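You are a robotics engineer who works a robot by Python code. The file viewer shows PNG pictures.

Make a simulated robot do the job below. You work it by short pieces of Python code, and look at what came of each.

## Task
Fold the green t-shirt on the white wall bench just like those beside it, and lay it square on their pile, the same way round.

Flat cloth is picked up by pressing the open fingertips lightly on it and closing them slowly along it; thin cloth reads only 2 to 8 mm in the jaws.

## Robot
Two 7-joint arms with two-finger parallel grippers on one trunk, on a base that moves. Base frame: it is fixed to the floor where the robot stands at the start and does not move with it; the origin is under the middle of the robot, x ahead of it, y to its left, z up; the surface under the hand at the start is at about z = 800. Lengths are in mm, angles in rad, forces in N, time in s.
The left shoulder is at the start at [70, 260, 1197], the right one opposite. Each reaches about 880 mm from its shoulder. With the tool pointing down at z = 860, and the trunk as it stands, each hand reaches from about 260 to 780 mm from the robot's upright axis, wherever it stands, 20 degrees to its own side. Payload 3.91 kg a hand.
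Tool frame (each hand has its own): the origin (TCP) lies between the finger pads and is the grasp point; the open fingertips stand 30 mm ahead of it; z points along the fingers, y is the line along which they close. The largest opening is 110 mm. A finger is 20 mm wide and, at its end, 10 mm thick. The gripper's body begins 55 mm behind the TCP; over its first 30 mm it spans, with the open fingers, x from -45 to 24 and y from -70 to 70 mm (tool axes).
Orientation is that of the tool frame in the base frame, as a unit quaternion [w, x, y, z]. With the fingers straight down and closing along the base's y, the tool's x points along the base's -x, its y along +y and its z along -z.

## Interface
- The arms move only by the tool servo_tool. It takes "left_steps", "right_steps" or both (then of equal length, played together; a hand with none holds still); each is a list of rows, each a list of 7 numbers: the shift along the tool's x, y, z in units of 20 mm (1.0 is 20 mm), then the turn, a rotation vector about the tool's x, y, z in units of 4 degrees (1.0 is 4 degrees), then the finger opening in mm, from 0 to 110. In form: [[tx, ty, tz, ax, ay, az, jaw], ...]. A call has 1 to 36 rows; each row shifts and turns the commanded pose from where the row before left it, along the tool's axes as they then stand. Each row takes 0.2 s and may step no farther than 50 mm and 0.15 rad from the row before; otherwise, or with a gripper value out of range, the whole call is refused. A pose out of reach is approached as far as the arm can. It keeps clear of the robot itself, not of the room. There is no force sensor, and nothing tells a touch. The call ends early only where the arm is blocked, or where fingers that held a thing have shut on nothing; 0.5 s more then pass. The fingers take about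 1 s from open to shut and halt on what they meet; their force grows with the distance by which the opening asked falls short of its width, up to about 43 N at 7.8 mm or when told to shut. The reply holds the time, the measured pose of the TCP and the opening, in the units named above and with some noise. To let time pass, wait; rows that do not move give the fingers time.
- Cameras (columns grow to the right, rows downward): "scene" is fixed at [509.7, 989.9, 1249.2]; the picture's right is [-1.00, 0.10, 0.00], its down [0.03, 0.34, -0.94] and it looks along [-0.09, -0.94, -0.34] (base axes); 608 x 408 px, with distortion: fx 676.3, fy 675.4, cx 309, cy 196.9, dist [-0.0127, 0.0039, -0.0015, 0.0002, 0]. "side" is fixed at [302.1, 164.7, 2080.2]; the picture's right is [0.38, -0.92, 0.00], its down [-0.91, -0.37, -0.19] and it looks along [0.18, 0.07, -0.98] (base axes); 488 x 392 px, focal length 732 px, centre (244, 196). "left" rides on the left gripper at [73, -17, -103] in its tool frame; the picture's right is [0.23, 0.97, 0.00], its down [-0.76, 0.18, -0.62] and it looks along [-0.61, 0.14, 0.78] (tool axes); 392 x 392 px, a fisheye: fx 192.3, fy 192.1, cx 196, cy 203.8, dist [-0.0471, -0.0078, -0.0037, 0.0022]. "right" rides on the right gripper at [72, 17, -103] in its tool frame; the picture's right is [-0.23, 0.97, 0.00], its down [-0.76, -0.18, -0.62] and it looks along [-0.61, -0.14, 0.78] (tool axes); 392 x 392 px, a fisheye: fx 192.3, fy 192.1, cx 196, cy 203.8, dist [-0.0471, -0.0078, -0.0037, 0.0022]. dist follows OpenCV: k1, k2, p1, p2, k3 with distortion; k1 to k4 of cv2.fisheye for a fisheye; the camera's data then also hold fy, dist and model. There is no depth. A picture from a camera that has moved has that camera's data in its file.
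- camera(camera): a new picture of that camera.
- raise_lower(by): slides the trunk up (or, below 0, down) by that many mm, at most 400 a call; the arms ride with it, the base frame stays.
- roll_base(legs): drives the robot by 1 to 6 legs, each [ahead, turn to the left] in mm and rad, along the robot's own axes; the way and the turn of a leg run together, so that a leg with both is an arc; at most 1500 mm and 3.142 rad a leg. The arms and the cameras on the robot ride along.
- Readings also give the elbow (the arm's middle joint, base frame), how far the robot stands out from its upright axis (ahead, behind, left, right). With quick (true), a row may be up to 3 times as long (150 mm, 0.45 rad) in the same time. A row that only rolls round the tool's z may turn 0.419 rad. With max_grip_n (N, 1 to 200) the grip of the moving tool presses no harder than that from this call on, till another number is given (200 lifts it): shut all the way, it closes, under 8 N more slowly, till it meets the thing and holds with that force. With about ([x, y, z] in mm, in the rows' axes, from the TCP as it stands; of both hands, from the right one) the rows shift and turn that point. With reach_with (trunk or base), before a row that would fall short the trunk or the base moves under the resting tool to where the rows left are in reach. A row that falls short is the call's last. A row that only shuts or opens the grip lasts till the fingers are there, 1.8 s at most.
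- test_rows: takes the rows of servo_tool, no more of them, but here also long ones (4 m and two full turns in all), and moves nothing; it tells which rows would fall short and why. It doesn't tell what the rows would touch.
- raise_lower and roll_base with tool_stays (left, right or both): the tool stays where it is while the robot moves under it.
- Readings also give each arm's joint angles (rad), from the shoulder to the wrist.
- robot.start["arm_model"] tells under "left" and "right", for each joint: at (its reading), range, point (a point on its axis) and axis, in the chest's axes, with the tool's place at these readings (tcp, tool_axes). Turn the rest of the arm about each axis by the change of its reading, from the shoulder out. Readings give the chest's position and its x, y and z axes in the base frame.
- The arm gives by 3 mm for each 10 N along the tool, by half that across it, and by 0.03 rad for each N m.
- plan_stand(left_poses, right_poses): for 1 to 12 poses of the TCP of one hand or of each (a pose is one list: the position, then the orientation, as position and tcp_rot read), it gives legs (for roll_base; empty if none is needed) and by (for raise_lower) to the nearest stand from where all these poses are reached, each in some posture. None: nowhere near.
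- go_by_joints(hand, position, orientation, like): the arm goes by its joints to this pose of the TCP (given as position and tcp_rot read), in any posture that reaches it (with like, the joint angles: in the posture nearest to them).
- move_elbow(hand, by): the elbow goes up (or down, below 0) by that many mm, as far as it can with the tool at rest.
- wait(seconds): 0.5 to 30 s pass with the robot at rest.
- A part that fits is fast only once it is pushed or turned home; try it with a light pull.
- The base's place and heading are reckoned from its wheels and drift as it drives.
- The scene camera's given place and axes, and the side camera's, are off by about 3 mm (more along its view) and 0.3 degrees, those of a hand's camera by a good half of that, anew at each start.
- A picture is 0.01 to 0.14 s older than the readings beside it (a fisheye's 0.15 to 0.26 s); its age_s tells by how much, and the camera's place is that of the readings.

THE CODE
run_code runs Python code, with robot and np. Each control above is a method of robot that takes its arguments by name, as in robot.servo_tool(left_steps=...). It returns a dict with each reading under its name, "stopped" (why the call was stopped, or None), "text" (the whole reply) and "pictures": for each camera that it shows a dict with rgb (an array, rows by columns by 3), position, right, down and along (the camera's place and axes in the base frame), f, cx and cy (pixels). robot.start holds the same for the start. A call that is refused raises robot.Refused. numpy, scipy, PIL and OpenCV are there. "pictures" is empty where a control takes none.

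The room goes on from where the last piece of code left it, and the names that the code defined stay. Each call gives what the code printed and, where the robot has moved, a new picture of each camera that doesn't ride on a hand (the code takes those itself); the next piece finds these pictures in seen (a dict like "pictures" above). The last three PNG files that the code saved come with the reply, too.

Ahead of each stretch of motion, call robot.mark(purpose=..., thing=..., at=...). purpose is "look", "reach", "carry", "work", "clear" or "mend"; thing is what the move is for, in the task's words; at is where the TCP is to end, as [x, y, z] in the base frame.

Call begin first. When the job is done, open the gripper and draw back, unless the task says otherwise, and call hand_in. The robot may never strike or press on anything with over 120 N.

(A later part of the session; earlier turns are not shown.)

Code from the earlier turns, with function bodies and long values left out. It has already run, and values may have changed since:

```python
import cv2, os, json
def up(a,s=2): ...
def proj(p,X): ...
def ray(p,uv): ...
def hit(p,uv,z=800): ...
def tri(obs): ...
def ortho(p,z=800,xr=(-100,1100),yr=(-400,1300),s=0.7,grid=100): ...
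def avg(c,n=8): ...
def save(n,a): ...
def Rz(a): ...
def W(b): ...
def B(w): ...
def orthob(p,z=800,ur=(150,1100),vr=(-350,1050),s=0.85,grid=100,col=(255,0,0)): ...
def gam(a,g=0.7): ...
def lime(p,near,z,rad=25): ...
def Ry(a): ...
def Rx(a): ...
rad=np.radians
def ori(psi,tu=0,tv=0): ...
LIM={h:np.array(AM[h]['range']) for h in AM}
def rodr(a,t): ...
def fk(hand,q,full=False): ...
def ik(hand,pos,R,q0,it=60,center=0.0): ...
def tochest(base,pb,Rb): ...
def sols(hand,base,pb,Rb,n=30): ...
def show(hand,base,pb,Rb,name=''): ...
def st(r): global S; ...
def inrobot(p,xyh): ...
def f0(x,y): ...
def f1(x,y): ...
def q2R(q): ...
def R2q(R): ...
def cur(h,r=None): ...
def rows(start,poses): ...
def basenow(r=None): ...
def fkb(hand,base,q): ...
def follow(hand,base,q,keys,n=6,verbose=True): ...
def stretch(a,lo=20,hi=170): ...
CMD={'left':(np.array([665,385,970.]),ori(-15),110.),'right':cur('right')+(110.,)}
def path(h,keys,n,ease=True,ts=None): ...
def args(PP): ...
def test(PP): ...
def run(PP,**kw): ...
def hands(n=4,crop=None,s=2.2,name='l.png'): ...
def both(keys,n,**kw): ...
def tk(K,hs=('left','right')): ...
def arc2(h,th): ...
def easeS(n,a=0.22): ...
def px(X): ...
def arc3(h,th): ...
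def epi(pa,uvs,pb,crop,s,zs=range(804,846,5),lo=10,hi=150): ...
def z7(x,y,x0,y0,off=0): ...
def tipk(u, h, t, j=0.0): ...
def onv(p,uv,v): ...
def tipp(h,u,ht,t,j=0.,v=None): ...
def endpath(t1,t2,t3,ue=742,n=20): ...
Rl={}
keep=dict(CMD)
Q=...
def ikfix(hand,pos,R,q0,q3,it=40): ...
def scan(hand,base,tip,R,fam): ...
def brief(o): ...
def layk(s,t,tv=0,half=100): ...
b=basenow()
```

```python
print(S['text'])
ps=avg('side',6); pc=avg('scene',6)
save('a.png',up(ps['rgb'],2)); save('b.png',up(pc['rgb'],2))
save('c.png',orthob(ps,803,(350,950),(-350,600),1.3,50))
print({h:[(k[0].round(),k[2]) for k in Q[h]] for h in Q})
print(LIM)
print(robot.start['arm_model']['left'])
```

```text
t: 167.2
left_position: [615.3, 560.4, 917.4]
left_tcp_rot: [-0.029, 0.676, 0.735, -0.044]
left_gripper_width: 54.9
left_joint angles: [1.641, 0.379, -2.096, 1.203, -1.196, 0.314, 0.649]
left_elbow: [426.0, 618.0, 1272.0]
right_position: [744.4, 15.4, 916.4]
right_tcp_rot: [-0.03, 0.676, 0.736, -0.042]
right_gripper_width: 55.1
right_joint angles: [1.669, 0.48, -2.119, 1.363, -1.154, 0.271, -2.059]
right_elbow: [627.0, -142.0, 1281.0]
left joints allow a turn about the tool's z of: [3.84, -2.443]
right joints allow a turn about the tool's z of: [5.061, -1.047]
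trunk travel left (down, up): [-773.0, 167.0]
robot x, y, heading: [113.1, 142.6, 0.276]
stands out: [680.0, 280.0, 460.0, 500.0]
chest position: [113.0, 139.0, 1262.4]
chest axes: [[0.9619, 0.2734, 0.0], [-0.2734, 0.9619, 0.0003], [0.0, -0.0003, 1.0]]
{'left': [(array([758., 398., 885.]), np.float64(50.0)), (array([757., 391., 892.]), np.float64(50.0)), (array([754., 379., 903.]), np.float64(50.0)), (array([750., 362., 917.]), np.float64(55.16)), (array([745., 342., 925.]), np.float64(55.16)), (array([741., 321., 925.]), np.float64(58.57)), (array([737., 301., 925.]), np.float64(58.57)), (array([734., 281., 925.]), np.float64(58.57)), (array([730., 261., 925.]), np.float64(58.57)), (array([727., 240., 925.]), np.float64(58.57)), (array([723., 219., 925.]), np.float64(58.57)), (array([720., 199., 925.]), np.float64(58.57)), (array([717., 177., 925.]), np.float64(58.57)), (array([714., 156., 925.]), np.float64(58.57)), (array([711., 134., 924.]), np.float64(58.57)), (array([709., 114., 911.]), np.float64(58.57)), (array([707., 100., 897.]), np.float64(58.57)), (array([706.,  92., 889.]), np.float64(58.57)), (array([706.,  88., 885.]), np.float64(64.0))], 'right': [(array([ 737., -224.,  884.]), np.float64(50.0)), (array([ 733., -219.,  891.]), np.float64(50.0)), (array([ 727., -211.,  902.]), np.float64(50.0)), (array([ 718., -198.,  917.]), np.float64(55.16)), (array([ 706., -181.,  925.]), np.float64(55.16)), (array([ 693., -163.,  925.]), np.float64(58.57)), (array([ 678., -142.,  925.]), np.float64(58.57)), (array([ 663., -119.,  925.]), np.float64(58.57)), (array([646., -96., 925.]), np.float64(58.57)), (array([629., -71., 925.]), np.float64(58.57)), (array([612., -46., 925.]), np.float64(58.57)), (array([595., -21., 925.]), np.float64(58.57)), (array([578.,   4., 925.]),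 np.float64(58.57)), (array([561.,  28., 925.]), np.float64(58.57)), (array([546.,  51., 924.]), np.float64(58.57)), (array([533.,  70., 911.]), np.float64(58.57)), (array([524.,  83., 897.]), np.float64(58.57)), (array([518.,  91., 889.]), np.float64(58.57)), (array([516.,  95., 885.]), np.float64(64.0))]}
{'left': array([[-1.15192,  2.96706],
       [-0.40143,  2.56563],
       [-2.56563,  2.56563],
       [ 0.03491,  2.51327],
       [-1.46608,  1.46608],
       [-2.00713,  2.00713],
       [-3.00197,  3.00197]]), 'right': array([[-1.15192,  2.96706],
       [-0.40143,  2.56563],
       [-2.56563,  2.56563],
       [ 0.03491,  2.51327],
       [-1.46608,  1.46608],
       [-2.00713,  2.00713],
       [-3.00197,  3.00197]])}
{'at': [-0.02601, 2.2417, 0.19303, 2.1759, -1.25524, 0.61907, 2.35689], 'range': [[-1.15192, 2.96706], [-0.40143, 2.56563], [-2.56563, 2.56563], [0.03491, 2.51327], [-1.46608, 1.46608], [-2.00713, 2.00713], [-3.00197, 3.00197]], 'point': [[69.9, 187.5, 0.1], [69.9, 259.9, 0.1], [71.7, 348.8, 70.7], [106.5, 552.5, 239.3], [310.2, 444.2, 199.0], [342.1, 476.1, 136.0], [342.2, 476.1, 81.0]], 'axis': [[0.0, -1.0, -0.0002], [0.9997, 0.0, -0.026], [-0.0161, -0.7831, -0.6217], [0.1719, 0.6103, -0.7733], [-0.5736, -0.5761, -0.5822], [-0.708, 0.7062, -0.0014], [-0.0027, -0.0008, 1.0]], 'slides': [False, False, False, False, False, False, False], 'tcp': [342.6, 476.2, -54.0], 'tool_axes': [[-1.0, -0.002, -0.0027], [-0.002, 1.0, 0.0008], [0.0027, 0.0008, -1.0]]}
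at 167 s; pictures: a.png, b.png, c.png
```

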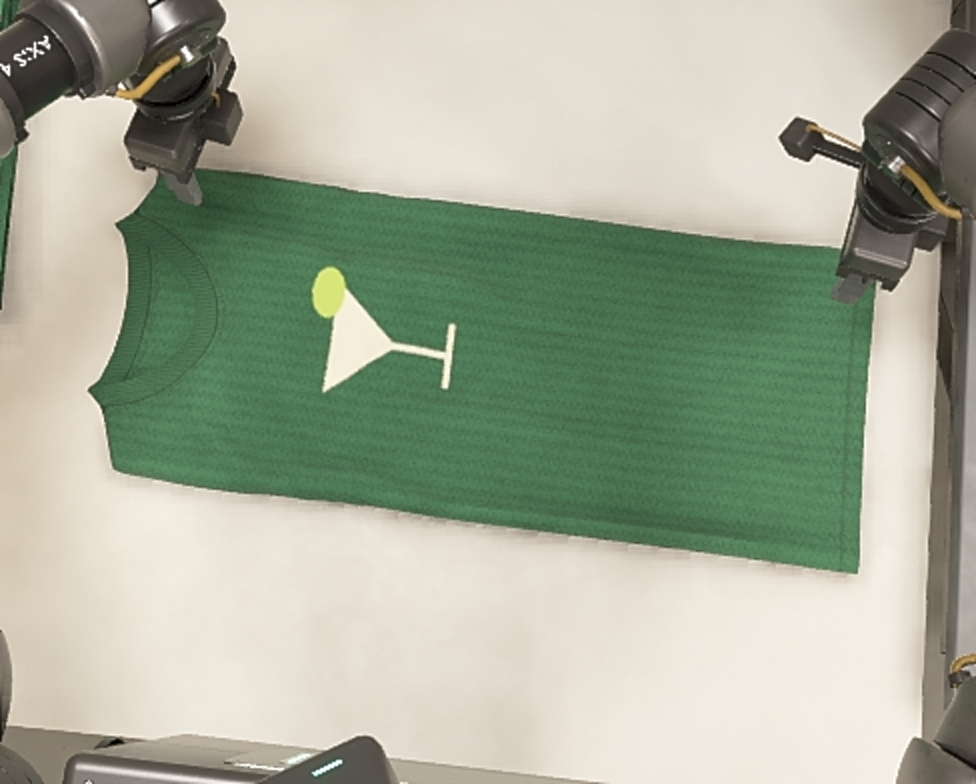

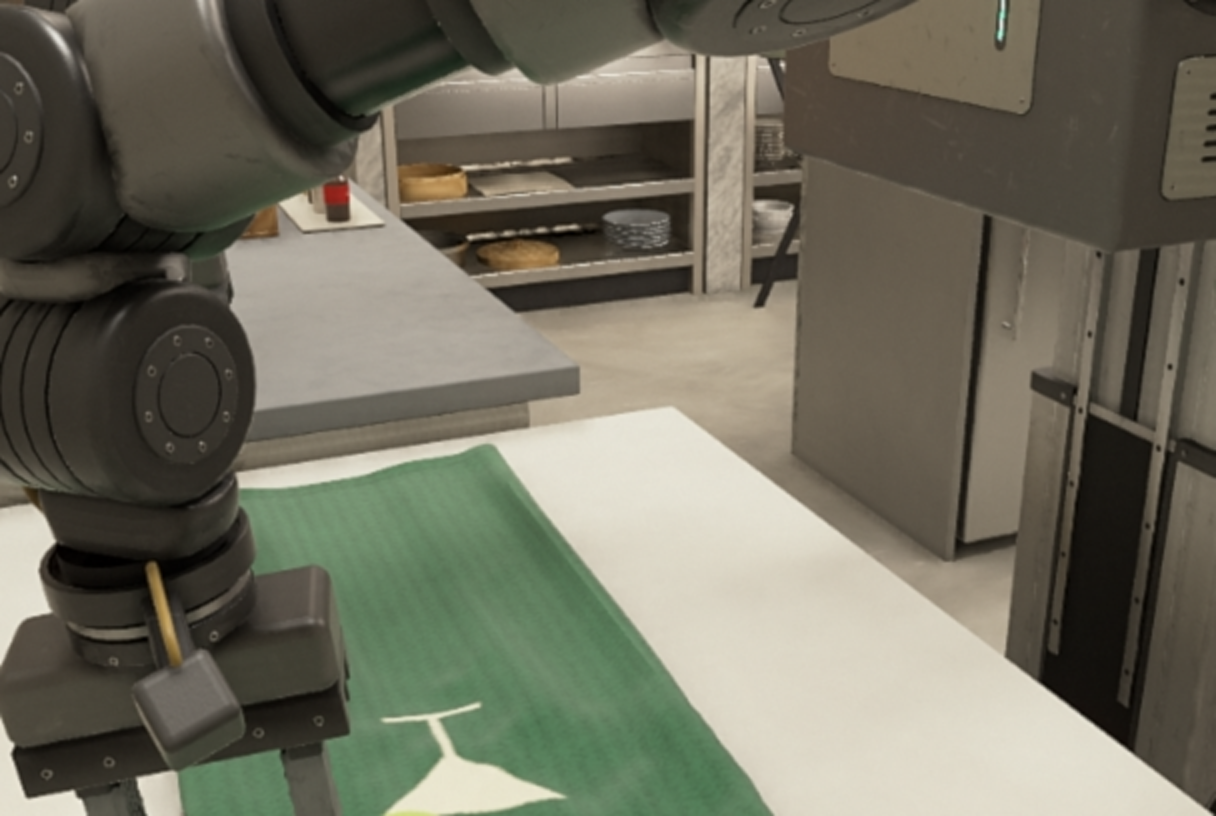

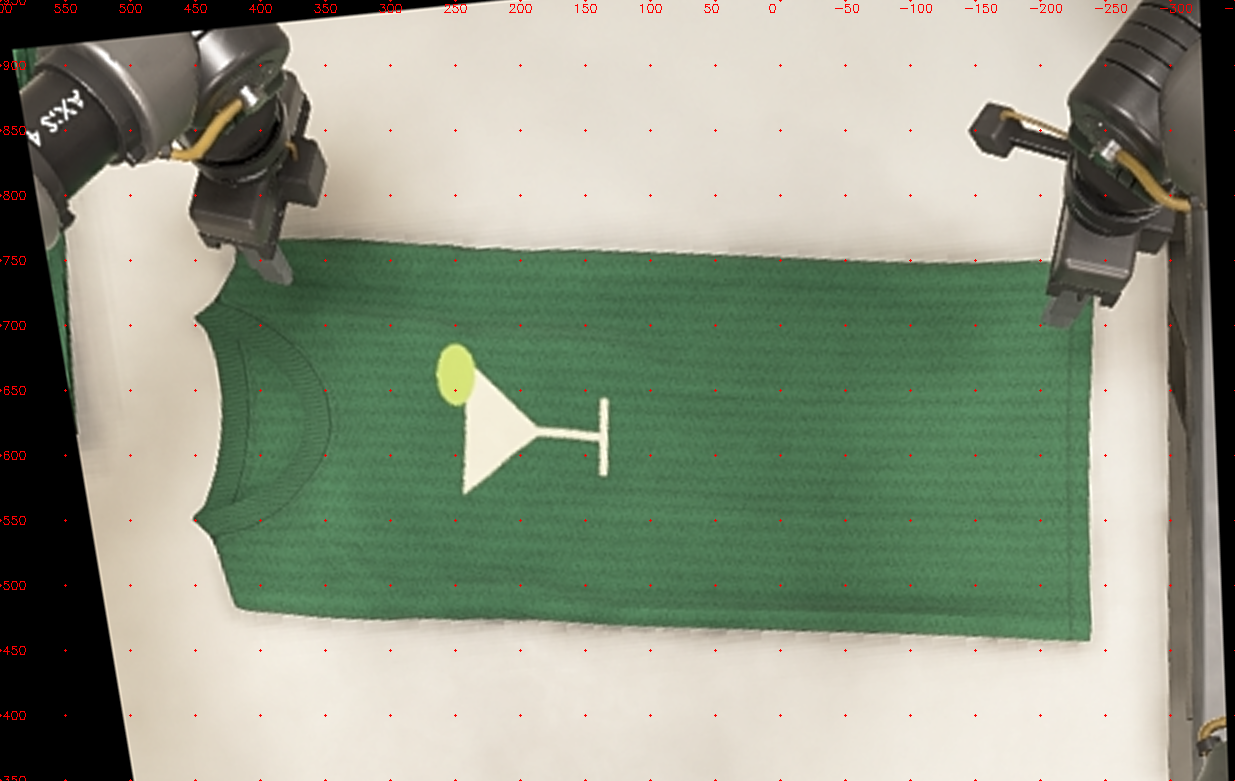

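```python
pics=[k for k,v in globals().items() if isinstance(v,dict) and ('rgb' in v or any(isinstance(x,dict) and 'rgb' in x for x in v.values()))]
print(pics)
import os; print([f for f in os.listdir('.') if f.endswith('.png')])
rng=np.random.default_rng(0)
def manifold(hand,base,tip,R,ns=40):
    p=np.array(tip,float)-30*R[:,2]; pc,Rc=tochest(base,p,R); out=[]
    lo,hi=LIM[hand].T
    for i in range(ns):
        q0=lo+(hi-lo)*rng.uniform(0.05,0.95,7)
        q,e=ik(hand,pc,Rc,q0,it=40)
        if e<2e-3:
            out.append((q,fkb(hand,base,q)[2][3]))
    out.sort(key=lambda x:-x[1][2]); return out
import time;t0=time.time()
for base in [(285,550,4,1300),(285,550,4,1400)]:
    L,Rr,R=layk(330,0)
    print(base,L.round(),Rr.round())
    for h,tp in (('left',L),('right',Rr)):
        o=manifold(h,base,tp,R,60)
        for q,el in o[::max(1,len(o)//8)]: print('  ',h,q.round(2),el.round())
print(time.time()-t0)
```

```text
['seen', 'P', 'P0', 'L', 'Rr', 'P1', 's0', 's1', 'P2', 'P3', 'P4', 'P5', 'P6', 'P7', 'sd', 'sc', 'rr', 'll', 'P8', 'P9', 'P10', 'P11', 'P12', 'P13', 'P14', 'ps', 'pc']
['s0.png', 'r.png', 'a.png', 'c.png', 's.png', 'p.png', 'l.png', 'b.png']
(285, 550, 4, 1300) [882. 804. 892.] [896. 604. 892.]
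   left [ 1.74  0.17 -2.54  1.29 -0.68  0.39  1.22] [ 707.  886. 1339.]
   left [ 1.74 -0.35  2.54  1.29  0.72  0.38  2.12] [ 704.  725. 1335.]
   left [ 1.74 -0.35  2.54  1.29  0.72  0.38  2.12] [ 704.  725. 1335.]
   left [ 1.74 -0.36  2.53  1.29  0.72  0.38  2.12] [ 704.  725. 1335.]
   left [ 1.73  0.19 -2.49  1.28 -0.73  0.37  1.19] [ 707.  892. 1333.]
   left [ 1.54  0.3  -1.99  1.17 -1.16  0.14  0.9 ] [ 699.  925. 1277.]
   left [ 1.48  0.32 -1.83  1.13 -1.27  0.04  0.83] [ 696.  929. 1257.]
   left [ 1.39  0.33 -1.62  1.07 -1.4  -0.1   0.74] [ 691.  931. 1232.]
   right [ 1.63 -0.33 -2.54  0.85 -0.75  0.63 -1.71] [ 716.  458. 1294.]
   right [ 1.54 -0.31 -2.31  0.71 -1.03  0.51 -1.97] [ 715.  456. 1269.]
   right [ 1.41 -0.37 -1.96  0.33 -1.32  0.26 -2.38] [ 697.  482. 1235.]
   right [ 0.89 -0.34 -0.07  0.77 -0.93 -1.77  2.8 ] [ 659.  444. 1099.]
   right [ 0.84 -0.37 -0.51  0.83  0.8  -1.79  1.39] [ 639.  466. 1090.]
   right [ 0.84 -0.37 -0.51  0.83  0.8  -1.79  1.39] [ 639.  466. 1090.]
   right [ 0.84 -0.37 -0.51  0.85  0.75 -1.8   1.43] [ 638.  463. 1087.]
   right [ 0.78 -0.34 -0.26  0.98 -0.2  -1.81  2.19] [ 633.  447. 1069.]
   right [ 0.77 -0.34 -0.35  0.98  0.07 -1.81  1.98] [ 631.  448. 1068.]
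(285, 550, 4, 1400) [882. 804. 892.] [896. 604. 892.]
   left [ 1.5  -0.3   2.53  1.04  0.64  0.36  2.17] [ 707.  747. 1348.]
   left [ 1.49  0.13 -2.51  1.04 -0.67  0.35  1.12] [ 708.  870. 1345.]
   left [ 1.44 -0.34  2.34  1.    0.8   0.29  2.31] [ 702.  735. 1333.]
   left [ 1.42 -0.35  2.26  0.98  0.86  0.26  2.37] [ 700.  731. 1326.]
   left [ 1.27  0.23 -1.8   0.84 -1.16 -0.02  0.64] [ 689.  896. 1284.]
   left [ 1.16  0.23 -1.41  0.74 -1.3  -0.31  0.43] [ 678.  896. 1254.]
   left [ 1.15  0.23 -1.37  0.73 -1.31 -0.34  0.41] [ 676.  895. 1251.]
   left [ 0.77  0.05 -0.03  0.78 -1.25 -1.51 -0.34] [ 621.  853. 1152.]
   left [ 0.64 -0.03  0.09  1.01 -0.76 -1.68 -0.86] [ 588.  823. 1116.]
   left [ 0.6  -0.05 -0.17  1.09  0.39 -1.7  -1.79] [ 576.  805. 1105.]
   left [ 0.58 -0.05 -0.05  1.12 -0.11 -1.7  -1.4 ] [ 572.  811. 1102.]
   right [ 0.98 -0.29 -0.44  0.32 -0.71 -1.24  2.73] [ 678.  438. 1224.]
   right [ 0.96 -0.29 -0.43  0.35 -0.69 -1.26  2.71] [ 675.  436. 1219.]
   right [ 0.95 -0.29 -0.42  0.37 -0.68 -1.28  2.7 ] [ 673.  435. 1215.]
   right [ 0.9  -0.29 -0.37  0.47 -0.58 -1.36  2.59] [ 663.  434. 1199.]
   right [ 0.85 -0.3  -0.34  0.55 -0.46 -1.42  2.47] [ 654.  435. 1186.]
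   right [ 0.79 -0.37 -0.32  0.62  0.24 -1.47  1.82] [ 630.  460. 1174.]
   right [ 0.79 -0.37 -0.32  0.62  0.24 -1.47  1.82] [ 630.  460. 1174.]
   right [ 0.79 -0.37 -0.32  0.62  0.24 -1.47  1.82] [ 630.  460. 1174.]
   right [ 0.79 -0.37 -0.32  0.62  0.24 -1.47  1.82] [ 630.  460. 1174.]
   right [ 0.79 -0.37 -0.32  0.62  0.24 -1.47  1.82] [ 630.  460. 1174.]
   right [ 0.78 -0.37 -0.32  0.62  0.24 -1.47  1.81] [ 630.  460. 1174.]
   right [ 0.78 -0.34 -0.32  0.64  0.03 -1.48  2.  ] [ 633.  450. 1171.]
1.4020154476165771
at 167 s; pictures: none, as the robot has not moved
```

```python
def sw(hand,base,tip,R,q3s=(-2.5,-2.3,-2.1,-1.9,-1.7)):
    p=np.array(tip,float)-30*R[:,2]; pc,Rc=tochest(base,p,R); out=[]
    for q3 in q3s:
        best=None
        for seed in ([1.8,0.4,q3,1.4,-1.1,0.3,0.8 if hand=='left' else -2.2],[2.4,0.3,q3,1.6,-0.9,1.0,0.8 if hand=='left' else -2.2],[1.6,-0.2,q3,0.8,-0.9,0.6,0.8 if hand=='left' else -2.0]):
            q,e=ikfix(hand,pc,Rc,seed,q3)
            m=np.minimum(q-LIM[hand][:,0],LIM[hand][:,1]-q)[[0,1,3,4,5]].min()
            if e<2e-3 and m>0.01: best=(q,m); break
        out.append('%4d/%4d m%.2f'%(*fkb(hand,base,best[0])[2][3][1:],best[1]) if best else '      --       ')
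    return ' | '.join(out)
for base in [(268,450,15,1230),(268,450,15,1300),(258,420,20,1260)]:
    print(base)
    for s,ts in [(0,(0,-20,-40)),(80,(0,-20,-40)),(160,(0,-15,-30)),(240,(0,-10,-20)),(330,(10,0,-5))]:
        for t in ts:
            L,Rr,R=layk(s,t)
            print('s',s,'t',t,'L',sw('left',base,L,R),'  R',sw('right',base,Rr,R,(-2.5,-2.2,-1.9)))
```

```text
(268, 450, 15, 1230)
s 0 t 0 L       --        |  915/1549 m0.09 |  942/1526 m0.21 |  961/1503 m0.13 |       --          R       --        |  324/1587 m0.03 |  312/1570 m0.23
s 0 t -20 L  854/1564 m0.18 |  886/1541 m0.22 |       --        |       --        |       --          R  345/1566 m0.17 |  313/1557 m0.29 |  305/1530 m0.40
s 0 t -40 L       --        |       --        |       --        |       --        |       --          R  343/1509 m0.28 |  307/1502 m0.41 |  301/1476 m0.45
s 80 t 0 L  886/1536 m0.30 |  919/1509 m0.40 |  944/1479 m0.29 |  962/1449 m0.11 |       --          R  386/1553 m0.08 |  351/1541 m0.24 |  338/1502 m0.33
s 80 t -20 L  854/1512 m0.47 |  883/1485 m0.22 |       --        |       --        |       --          R  363/1520 m0.21 |  339/1498 m0.32 |  334/1458 m0.37
s 80 t -40 L       --        |       --        |       --        |       --        |       --          R  350/1455 m0.29 |  338/1443 m0.35 |  363/1402 m0.13
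s 160 t 0 L  880/1475 m0.60 |  910/1446 m0.48 |  932/1415 m0.27 |  947/1382 m0.08 |       --          R  398/1491 m0.12 |  367/1461 m0.26 |  352/1411 m0.29
s 160 t -15 L  851/1448 m0.52 |  874/1422 m0.26 |  892/1393 m0.03 |       --        |       --          R  384/1458 m0.19 |  365/1427 m0.28 |  360/1381 m0.18
s 160 t -30 L       --        |       --        |       --        |       --        |       --          R  379/1414 m0.23 |  387/1379 m0.24 |       --       
s 240 t 0 L  861/1394 m0.60 |  884/1369 m0.47 |  900/1341 m0.27 |  911/1311 m0.09 |       --          R  404/1400 m0.16 |  381/1364 m0.26 |  370/1318 m0.15
s 240 t -10 L  833/1368 m0.51 |  848/1344 m0.27 |  858/1319 m0.06 |       --        |       --          R  403/1374 m0.17 |  393/1338 m0.23 |  393/1298 m0.03
s 240 t -20 L       --        |       --        |       --        |       --        |       --          R  413/1337 m0.15 |       --        |       --       
s 330 t 10 L  843/1300 m0.53 |  859/1280 m0.58 |  870/1258 m0.44 |  876/1235 m0.29 |  878/1214 m0.18   R  419/1293 m0.14 |  403/1262 m0.21 |  396/1229 m0.19
s 330 t 0 L  803/1265 m0.41 |  801/1243 m0.35 |  790/1222 m0.16 |       --        |       --          R  431/1257 m0.11 |       --        |       --       
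s 330 t -5 L       --        |       --        |       --        |       --        |       --          R       --        |       --        |       --       
(268, 450, 15, 1300)
s 0 t 0 L  900/1623 m0.13 |  935/1596 m0.14 |  962/1568 m0.14 |  980/1540 m0.14 |  992/1513 m0.07   R       --        |  354/1641 m0.12 |  337/1615 m0.29
s 0 t -20 L  879/1609 m0.30 |  913/1581 m0.39 |  938/1552 m0.18 |       --        |       --          R  371/1620 m0.14 |  335/1605 m0.30 |  321/1567 m0.38
s 0 t -40 L  847/1572 m0.27 |       --        |       --        |       --        |       --          R  356/1566 m0.25 |  324/1545 m0.38 |  314/1507 m0.44
s 80 t 0 L  901/1572 m0.33 |  935/1541 m0.34 |  959/1507 m0.32 |  976/1474 m0.15 |       --          R  414/1595 m0.02 |  374/1575 m0.20 |  356/1525 m0.31
s 80 t -20 L  873/1546 m0.58 |  902/1517 m0.33 |  924/1485 m0.11 |       --        |       --          R  383/1558 m0.17 |  353/1529 m0.30 |  342/1480 m0.37
s 80 t -40 L  824/1481 m0.03 |       --        |       --        |       --        |       --          R  366/1495 m0.26 |  351/1471 m0.34 |  357/1425 m0.26
s 160 t 0 L  891/1500 m0.63 |  921/1470 m0.51 |  942/1436 m0.31 |  956/1402 m0.13 |       --          R  414/1518 m0.10 |  379/1480 m0.25 |  360/1424 m0.27
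s 160 t -15 L  862/1475 m0.58 |  886/1448 m0.33 |  903/1418 m0.12 |       --        |       --          R  396/1485 m0.18 |  372/1448 m0.28 |  363/1399 m0.21
s 160 t -30 L  814/1417 m0.15 |       --        |       --        |       --        |       --          R  391/1439 m0.21 |  389/1403 m0.24 |       --       
s 240 t 0 L  865/1414 m0.60 |  887/1389 m0.51 |  903/1361 m0.32 |  913/1332 m0.16 |       --          R  412/1417 m0.15 |  387/1378 m0.25 |  374/1333 m0.18
s 240 t -10 L  837/1390 m0.51 |  851/1366 m0.34 |  861/1342 m0.14 |       --        |       --          R  410/1392 m0.17 |  398/1355 m0.23 |  396/1317 m0.08
s 240 t -20 L  775/1317 m0.08 |       --        |       --        |       --        |       --          R  421/1352 m0.14 |       --        |       --       
s 330 t 10 L  837/1313 m0.51 |  850/1295 m0.55 |  859/1275 m0.50 |  864/1255 m0.38 |  866/1237 m0.28   R  425/1300 m0.13 |  413/1271 m0.18 |  408/1246 m0.21
s 330 t 0 L  789/1270 m0.38 |  762/1236 m0.32 |       --        |       --        |       --          R  454/1239 m0.03 |       --        |       --       
s 330 t -5 L       --        |       --        |       --        |       --        |       --          R       --        |       --        |       --       
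(258, 420, 20, 1260)
s 0 t 0 L  857/1591 m0.13 |  893/1566 m0.23 |  921/1540 m0.29 |  941/1513 m0.11 |       --          R       --        |  327/1606 m0.13 |  320/1582 m0.32
s 0 t -20 L  828/1576 m0.31 |  861/1552 m0.19 |       --        |       --        |       --          R  342/1586 m0.21 |  315/1572 m0.34 |  310/1539 m0.41
s 0 t -40 L       --        |       --        |       --        |       --        |       --          R  337/1531 m0.31 |  308/1515 m0.43 |  305/1484 m0.47
s 80 t 0 L  862/1545 m0.43 |  895/1517 m0.49 |  920/1487 m0.28 |  938/1455 m0.09 |       --          R  383/1568 m0.10 |  353/1549 m0.26 |  344/1504 m0.35
s 80 t -20 L  826/1513 m0.45 |  853/1487 m0.17 |       --        |       --        |       --          R  361/1532 m0.24 |  339/1505 m0.35 |  336/1461 m0.40
s 80 t -40 L       --        |       --        |       --        |       --        |       --          R  349/1469 m0.33 |  339/1450 m0.39 |  356/1407 m0.18
s 160 t 0 L  854/1476 m0.62 |  882/1449 m0.49 |  903/1418 m0.28 |  917/1386 m0.09 |       --          R  394/1498 m0.16 |  367/1463 m0.30 |  354/1411 m0.24
s 160 t -15 L  818/1441 m0.47 |  838/1416 m0.20 |       --        |       --        |       --          R  380/1465 m0.24 |  363/1431 m0.33 |  359/1384 m0.17
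s 160 t -30 L       --        |       --        |       --        |       --        |       --          R  377/1421 m0.27 |  384/1384 m0.28 |       --       
s 240 t 0 L  828/1385 m0.50 |  845/1362 m0.46 |  858/1337 m0.26 |  865/1312 m0.09 |       --          R  400/1402 m0.21 |  380/1366 m0.30 |  370/1321 m0.15
s 240 t -10 L  789/1343 m0.38 |  789/1317 m0.12 |       --        |       --        |       --          R  400/1377 m0.22 |  392/1341 m0.27 |  393/1303 m0.03
s 240 t -20 L       --        |       --        |       --        |       --        |       --          R  411/1339 m0.19 |       --        |       --       
s 330 t 10 L  797/1275 m0.39 |  802/1258 m0.42 |  800/1241 m0.42 |  795/1227 m0.30 |  788/1217 m0.22   R  416/1292 m0.19 |  405/1263 m0.24 |  400/1235 m0.21
s 330 t 0 L       --        |       --        |       --        |       --        |       --          R  434/1249 m0.13 |       --        |       --       
s 330 t -5 L       --        |       --        |       --        |       --        |       --          R       --        |       --        |       --
at 167 s; pictures: none, as the robot has not moved
```

```python
allp={}
for k in pics:
    v=globals()[k]
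    if not isinstance(v,dict): continue
    if 'rgb' in v: allp[k]=v
    else:
        for c in v:
            if isinstance(v[c],dict) and 'rgb' in v[c]: allp[k+'.'+c]=v[c]
for c in robot.start['pictures']: allp['start.'+c]=robot.start['pictures'][c]
sc_pos=np.array([509.7,989.9,1249.2]); print(B(sc_pos))
for k,p in allp.items():
    if p['rgb'].shape[0]!=392 or p['rgb'].shape[1]!=392: continue
    d=sc_pos-np.array(p['position']); ang=np.degrees(np.arccos(d@np.array(p['along'])/np.linalg.norm(d)))
    d2=W([740,690,850])-np.array(p['position']); a2=np.degrees(np.arccos(d2@np.array(p['along'])/np.linalg.norm(d2)))
    print(k,B(p['position']).round(),'ang to scene cam %.0f'%ang,'to pile %.0f'%a2)
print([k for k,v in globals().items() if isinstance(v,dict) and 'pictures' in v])
```

```text
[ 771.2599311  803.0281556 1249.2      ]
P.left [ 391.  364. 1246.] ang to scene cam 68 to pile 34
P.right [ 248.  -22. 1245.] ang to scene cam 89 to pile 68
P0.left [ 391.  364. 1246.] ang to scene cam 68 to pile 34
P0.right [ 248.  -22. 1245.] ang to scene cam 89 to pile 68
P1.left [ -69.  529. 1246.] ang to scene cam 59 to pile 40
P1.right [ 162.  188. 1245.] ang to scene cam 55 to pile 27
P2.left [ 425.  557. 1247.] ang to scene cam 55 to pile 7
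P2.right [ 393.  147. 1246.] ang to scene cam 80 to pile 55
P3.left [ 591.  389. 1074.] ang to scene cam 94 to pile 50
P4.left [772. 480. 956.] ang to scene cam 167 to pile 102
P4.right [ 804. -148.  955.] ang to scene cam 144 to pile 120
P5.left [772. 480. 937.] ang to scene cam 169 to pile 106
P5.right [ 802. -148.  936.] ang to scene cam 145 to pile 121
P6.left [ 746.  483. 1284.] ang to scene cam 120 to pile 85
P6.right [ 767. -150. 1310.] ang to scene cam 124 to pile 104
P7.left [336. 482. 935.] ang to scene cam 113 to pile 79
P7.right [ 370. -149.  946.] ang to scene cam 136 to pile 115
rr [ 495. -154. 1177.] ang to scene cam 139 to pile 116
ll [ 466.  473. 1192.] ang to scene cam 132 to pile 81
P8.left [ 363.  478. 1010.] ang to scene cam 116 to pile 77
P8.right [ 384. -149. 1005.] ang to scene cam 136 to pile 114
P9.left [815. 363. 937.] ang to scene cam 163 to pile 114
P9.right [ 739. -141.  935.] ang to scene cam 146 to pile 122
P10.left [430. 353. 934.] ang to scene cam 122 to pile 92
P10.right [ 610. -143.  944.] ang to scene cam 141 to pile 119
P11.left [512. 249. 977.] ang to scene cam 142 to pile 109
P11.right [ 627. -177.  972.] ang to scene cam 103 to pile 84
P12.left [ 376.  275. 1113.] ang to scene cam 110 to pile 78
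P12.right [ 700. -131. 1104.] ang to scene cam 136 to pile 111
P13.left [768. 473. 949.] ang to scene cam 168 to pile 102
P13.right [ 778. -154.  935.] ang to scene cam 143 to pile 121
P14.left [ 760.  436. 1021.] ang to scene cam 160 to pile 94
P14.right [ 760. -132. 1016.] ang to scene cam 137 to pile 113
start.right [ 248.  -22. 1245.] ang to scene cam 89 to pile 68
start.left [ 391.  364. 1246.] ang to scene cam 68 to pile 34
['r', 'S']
at 167 s; pictures: none, as the robot has not moved
```

```python
ims=[]
for k in ['P1.left','P1.right','P2.left']:
    p=allp[k]; im=gam(up(p['rgb'],2.2),0.8).copy()
    uv=proj(p,sc_pos)*2.2; cv2.circle(im,tuple(int(x) for x in uv),12,(255,0,0),1)
    for u in range(-400,1100,100):
        for z in (800,1000,1200):
            X=W([u,960,z]); d=X-np.array(p['position'])
            if d@np.array(p['along'])/np.linalg.norm(d)>0.2:
                uv=proj(p,X)*2.2; cv2.circle(im,tuple(int(x) for x in uv),2,(0,0,255),-1)
    ims.append(im)
save('a.png',ims[0]); save('b.png',ims[1]); save('c.png',ims[2])
```

```text
at 167 s; pictures: a.png, b.png, c.png
```

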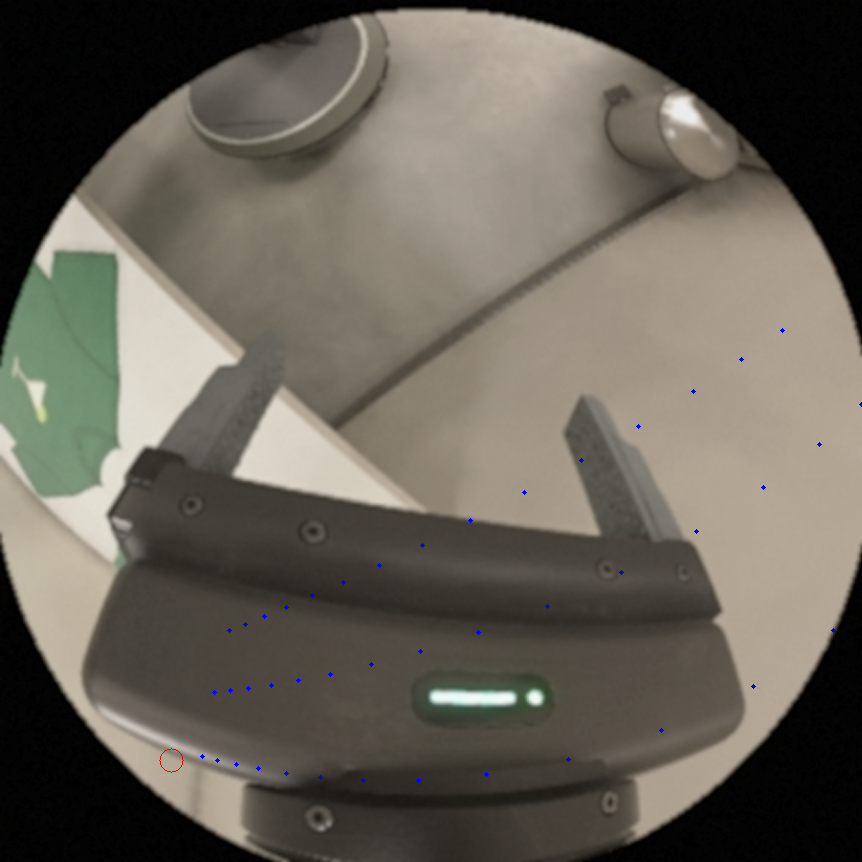

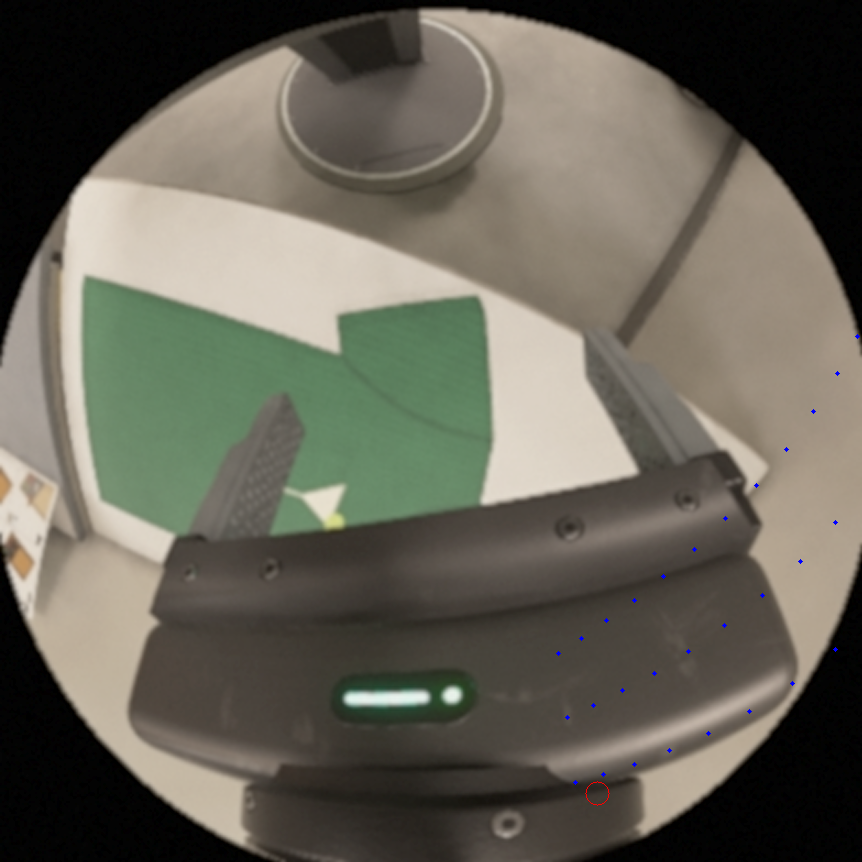

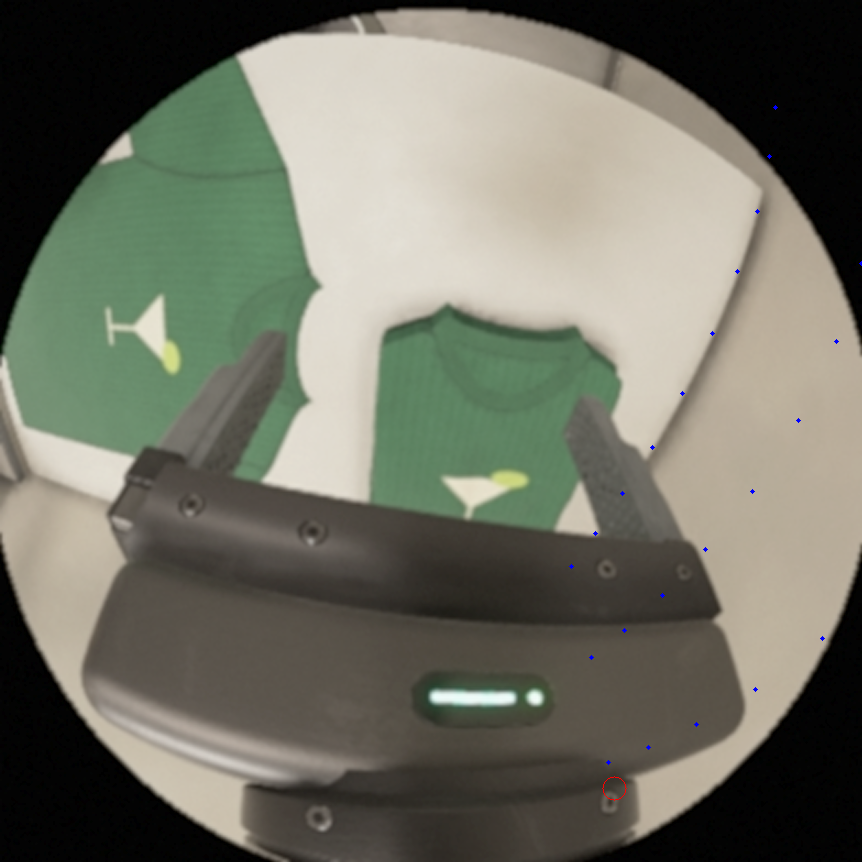

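```python
def dl(p,pts):
    g=p['rgb'].astype(float).mean(2); from scipy.ndimage import map_coordinates as mc
    a,b=np.array(pts[0])/2.2,np.array(pts[1])/2.2; d=(b-a)/np.linalg.norm(b-a); n=np.array([-d[1],d[0]])
    for t in np.linspace(0.05,0.95,5):
        c=a+(b-a)*t; s=np.arange(-10,10.01,0.25)
        pr=np.mean([mc(g,[(c+k*d)[1]+s*n[1],(c+k*d)[0]+s*n[0]],order=1) for k in range(-3,4)],0)
        gr=np.gradient(pr); i0=gr.argmin(); i1=gr.argmax()
        print('  ',[B(hit(p,c+s[i]*n,0)).round() for i in (i0,i1)])
dl(allp['P1.left'],[(335,425),(690,185)])
print(); dl(allp['P1.right'],[(622,340),(738,140)])
p=allp['P2.left']
for px in [(760,192),(745,245),(712,325),(683,390),(655,450)]: print(B(hit(p,np.array(px)/2.2,801)).round())
```

```text
   [array([667., 962.,   0.]), array([ 679., 1010.,    0.])]
   [array([313., 962.,   0.]), array([ 320., 1010.,    0.])]
   [array([  1., 962.,   0.]), array([   3., 1007.,    0.])]
   [array([-312.,  960.,    0.]), array([-314., 1010.,    0.])]
   [array([-674.,  957.,    0.]), array([-678.,  990.,    0.])]

   [array([317., 956.,   0.]), array([ 313., 1031.,    0.])]
   [array([128., 953.,   0.]), array([ 118., 1031.,    0.])]
   [array([-69., 956.,   0.]), array([ -84., 1030.,    0.])]
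   [array([-283.,  955.,    0.]), array([-300., 1015.,    0.])]
   [array([-532.,  954.,    0.]), array([-554., 1013.,    0.])]
[269. 955. 801.]
[358. 956. 801.]
[488. 952. 801.]
[595. 956. 801.]
[703. 967. 801.]
at 167 s; pictures: none, as the robot has not moved
```

```python
RG=ori(-181)
GL=np.array([712,89.5,833.]); GR=np.array([514,93.5,832.])
PP={'left':path('left',[((733,262,922),ori(-135),62),((714,122,898),RG,62),((712,89.5,858),RG,62),(GL,RG,62)],20,ts=[0.27,0.66,0.85,1]),
    'right':path('right',[((645,-92,922),ori(-135),62),((532,66,898),RG,62),((514,93.5,858),RG,62),(GR,RG,62)],20,ts=[0.27,0.66,0.85,1])}
ok=test(PP)
bs=basenow()
def pred(h,q,poses,base,center=0.0):
    out=[]
    for p,R,j in poses:
        q,e=ik(h,*tochest(base,p,R),q,center=center); out.append((q.copy(),e))
    return out
for h in PP:
    for c in (0,0.08):
        o=pred(h,S[h+'_joint angles'],PP[h],bs,c); print(h,c,o[-1][0].round(2),max(x[1] for x in o).round(4),fkb(h,bs,o[-1][0])[2][3].round())
LOG=[]
if ok:
    robot.mark(purpose='reach',thing='green t-shirt',at=W(GL).round().tolist())
    q0={h:np.array(S[h+'_joint angles']) for h in PP}
    r=run(PP); LOG.append((bs,q0,PP,{h:np.array(S[h+'_joint angles']) for h in PP},basenow()))
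    print(S['left_joint angles'],S['right_joint angles'],basenow())
    Pg=hands(3)
```

```text
left_steps 20 max step 26.2 mm 0.140 rad
right_steps 20 max step 37.2 mm 0.140 rad
every row is in reach
left 0 [ 1.52 -0.21 -2.28  1.02 -0.92  0.3  -0.22] 0.0009 [ 583.  252. 1222.]
left 0.08 [ 1.42 -0.17 -2.03  0.93 -1.13  0.13 -0.41] 0.0 [ 582.  263. 1194.]
right 0 [ 1.34 -0.04 -1.92  1.79 -1.29 -0.3   0.26] 0.0009 [ 579. -120. 1167.]
right 0.08 [ 1.42 -0.08 -2.03  1.81 -1.17 -0.25  0.3 ] 0.0 [ 584. -108. 1193.]
t 171.8 stopped None base [149.1 104.3] -0.8 chest z 1262.6
  left [712.   89.5 835. ] jaw 61.6 el [ 582.  256. 1211.] q [ 1.48 -0.2  -2.18  0.98 -1.02  0.24 -0.3 ]
  right [513.3  94.7 833.6] jaw 61.6 el [ 585. -108. 1196.] q [ 1.43 -0.08 -2.04  1.82 -1.15 -0.25  0.3 ]
   left err [-0.  0.  2.] [ 0.1 -0.   0.1]
   right err [-0.7  1.2  1.6] [ 0.3 -0.3  0.1]
[1.478, -0.197, -2.18, 0.977, -1.019, 0.237, -0.3] [1.429, -0.079, -2.037, 1.815, -1.154, -0.25, 0.305] (np.float64(147.15708675634824), np.float64(101.59306973108254), np.float64(-0.7863648543892787), np.float64(1262.6))
at 172 s; pictures: scene, side, l.png
```

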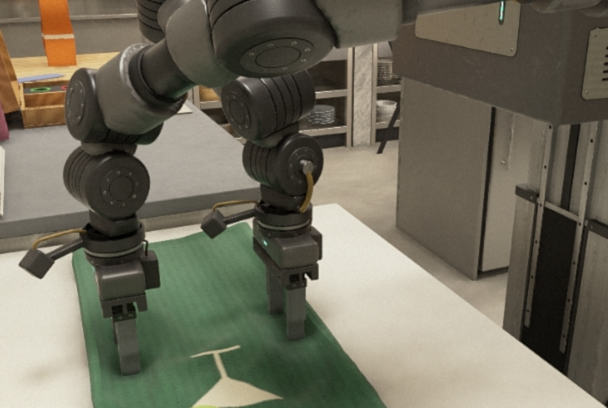

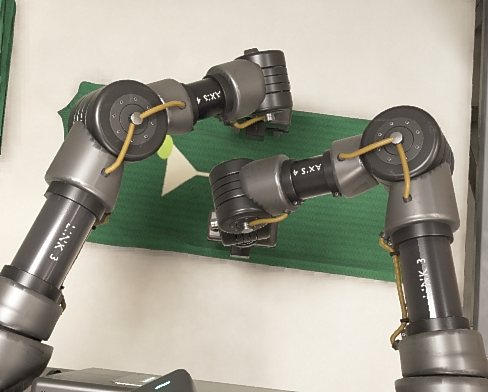

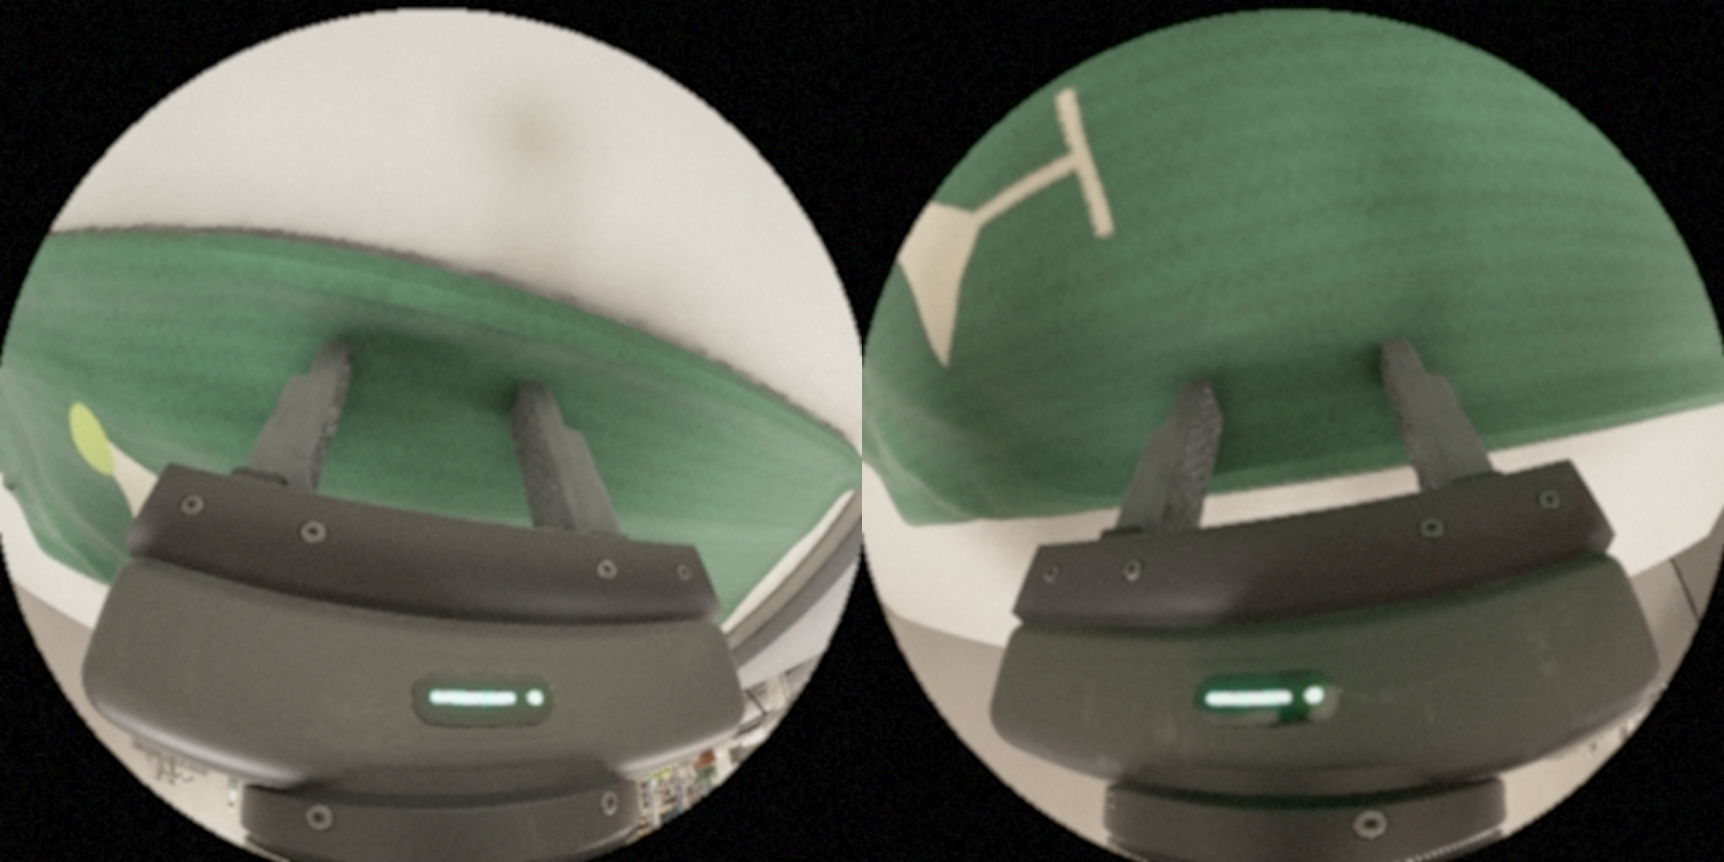

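```python
robot.mark(purpose='reach',thing='green t-shirt',at=W(GL).round().tolist())
js=[57,52,47,42,37,32,27,22,17,13,0]
PP={'left':[(GL,RG,j) for j in js],'right':[(GR,RG,j) for j in js]}
r=run(PP)
Pg=hands(3)
```

```text
t 181.0 stopped None base [149.1 104.3] -0.8 chest z 1262.6
  left [711.9  89.  835.3] jaw 7.3 el [ 583.  257. 1211.] q [ 1.48 -0.2  -2.18  0.98 -1.02  0.24 -0.3 ]
  right [513.6  94.2 833.8] jaw 7.5 el [ 585. -108. 1196.] q [ 1.43 -0.08 -2.04  1.81 -1.16 -0.24  0.3 ]
   left err [-0.1 -0.5  2.3] [-0.1  0.1  0. ]
   right err [-0.4  0.7  1.8] [ 0.1 -0.1  0. ]
at 181 s; pictures: scene, side, l.png
```

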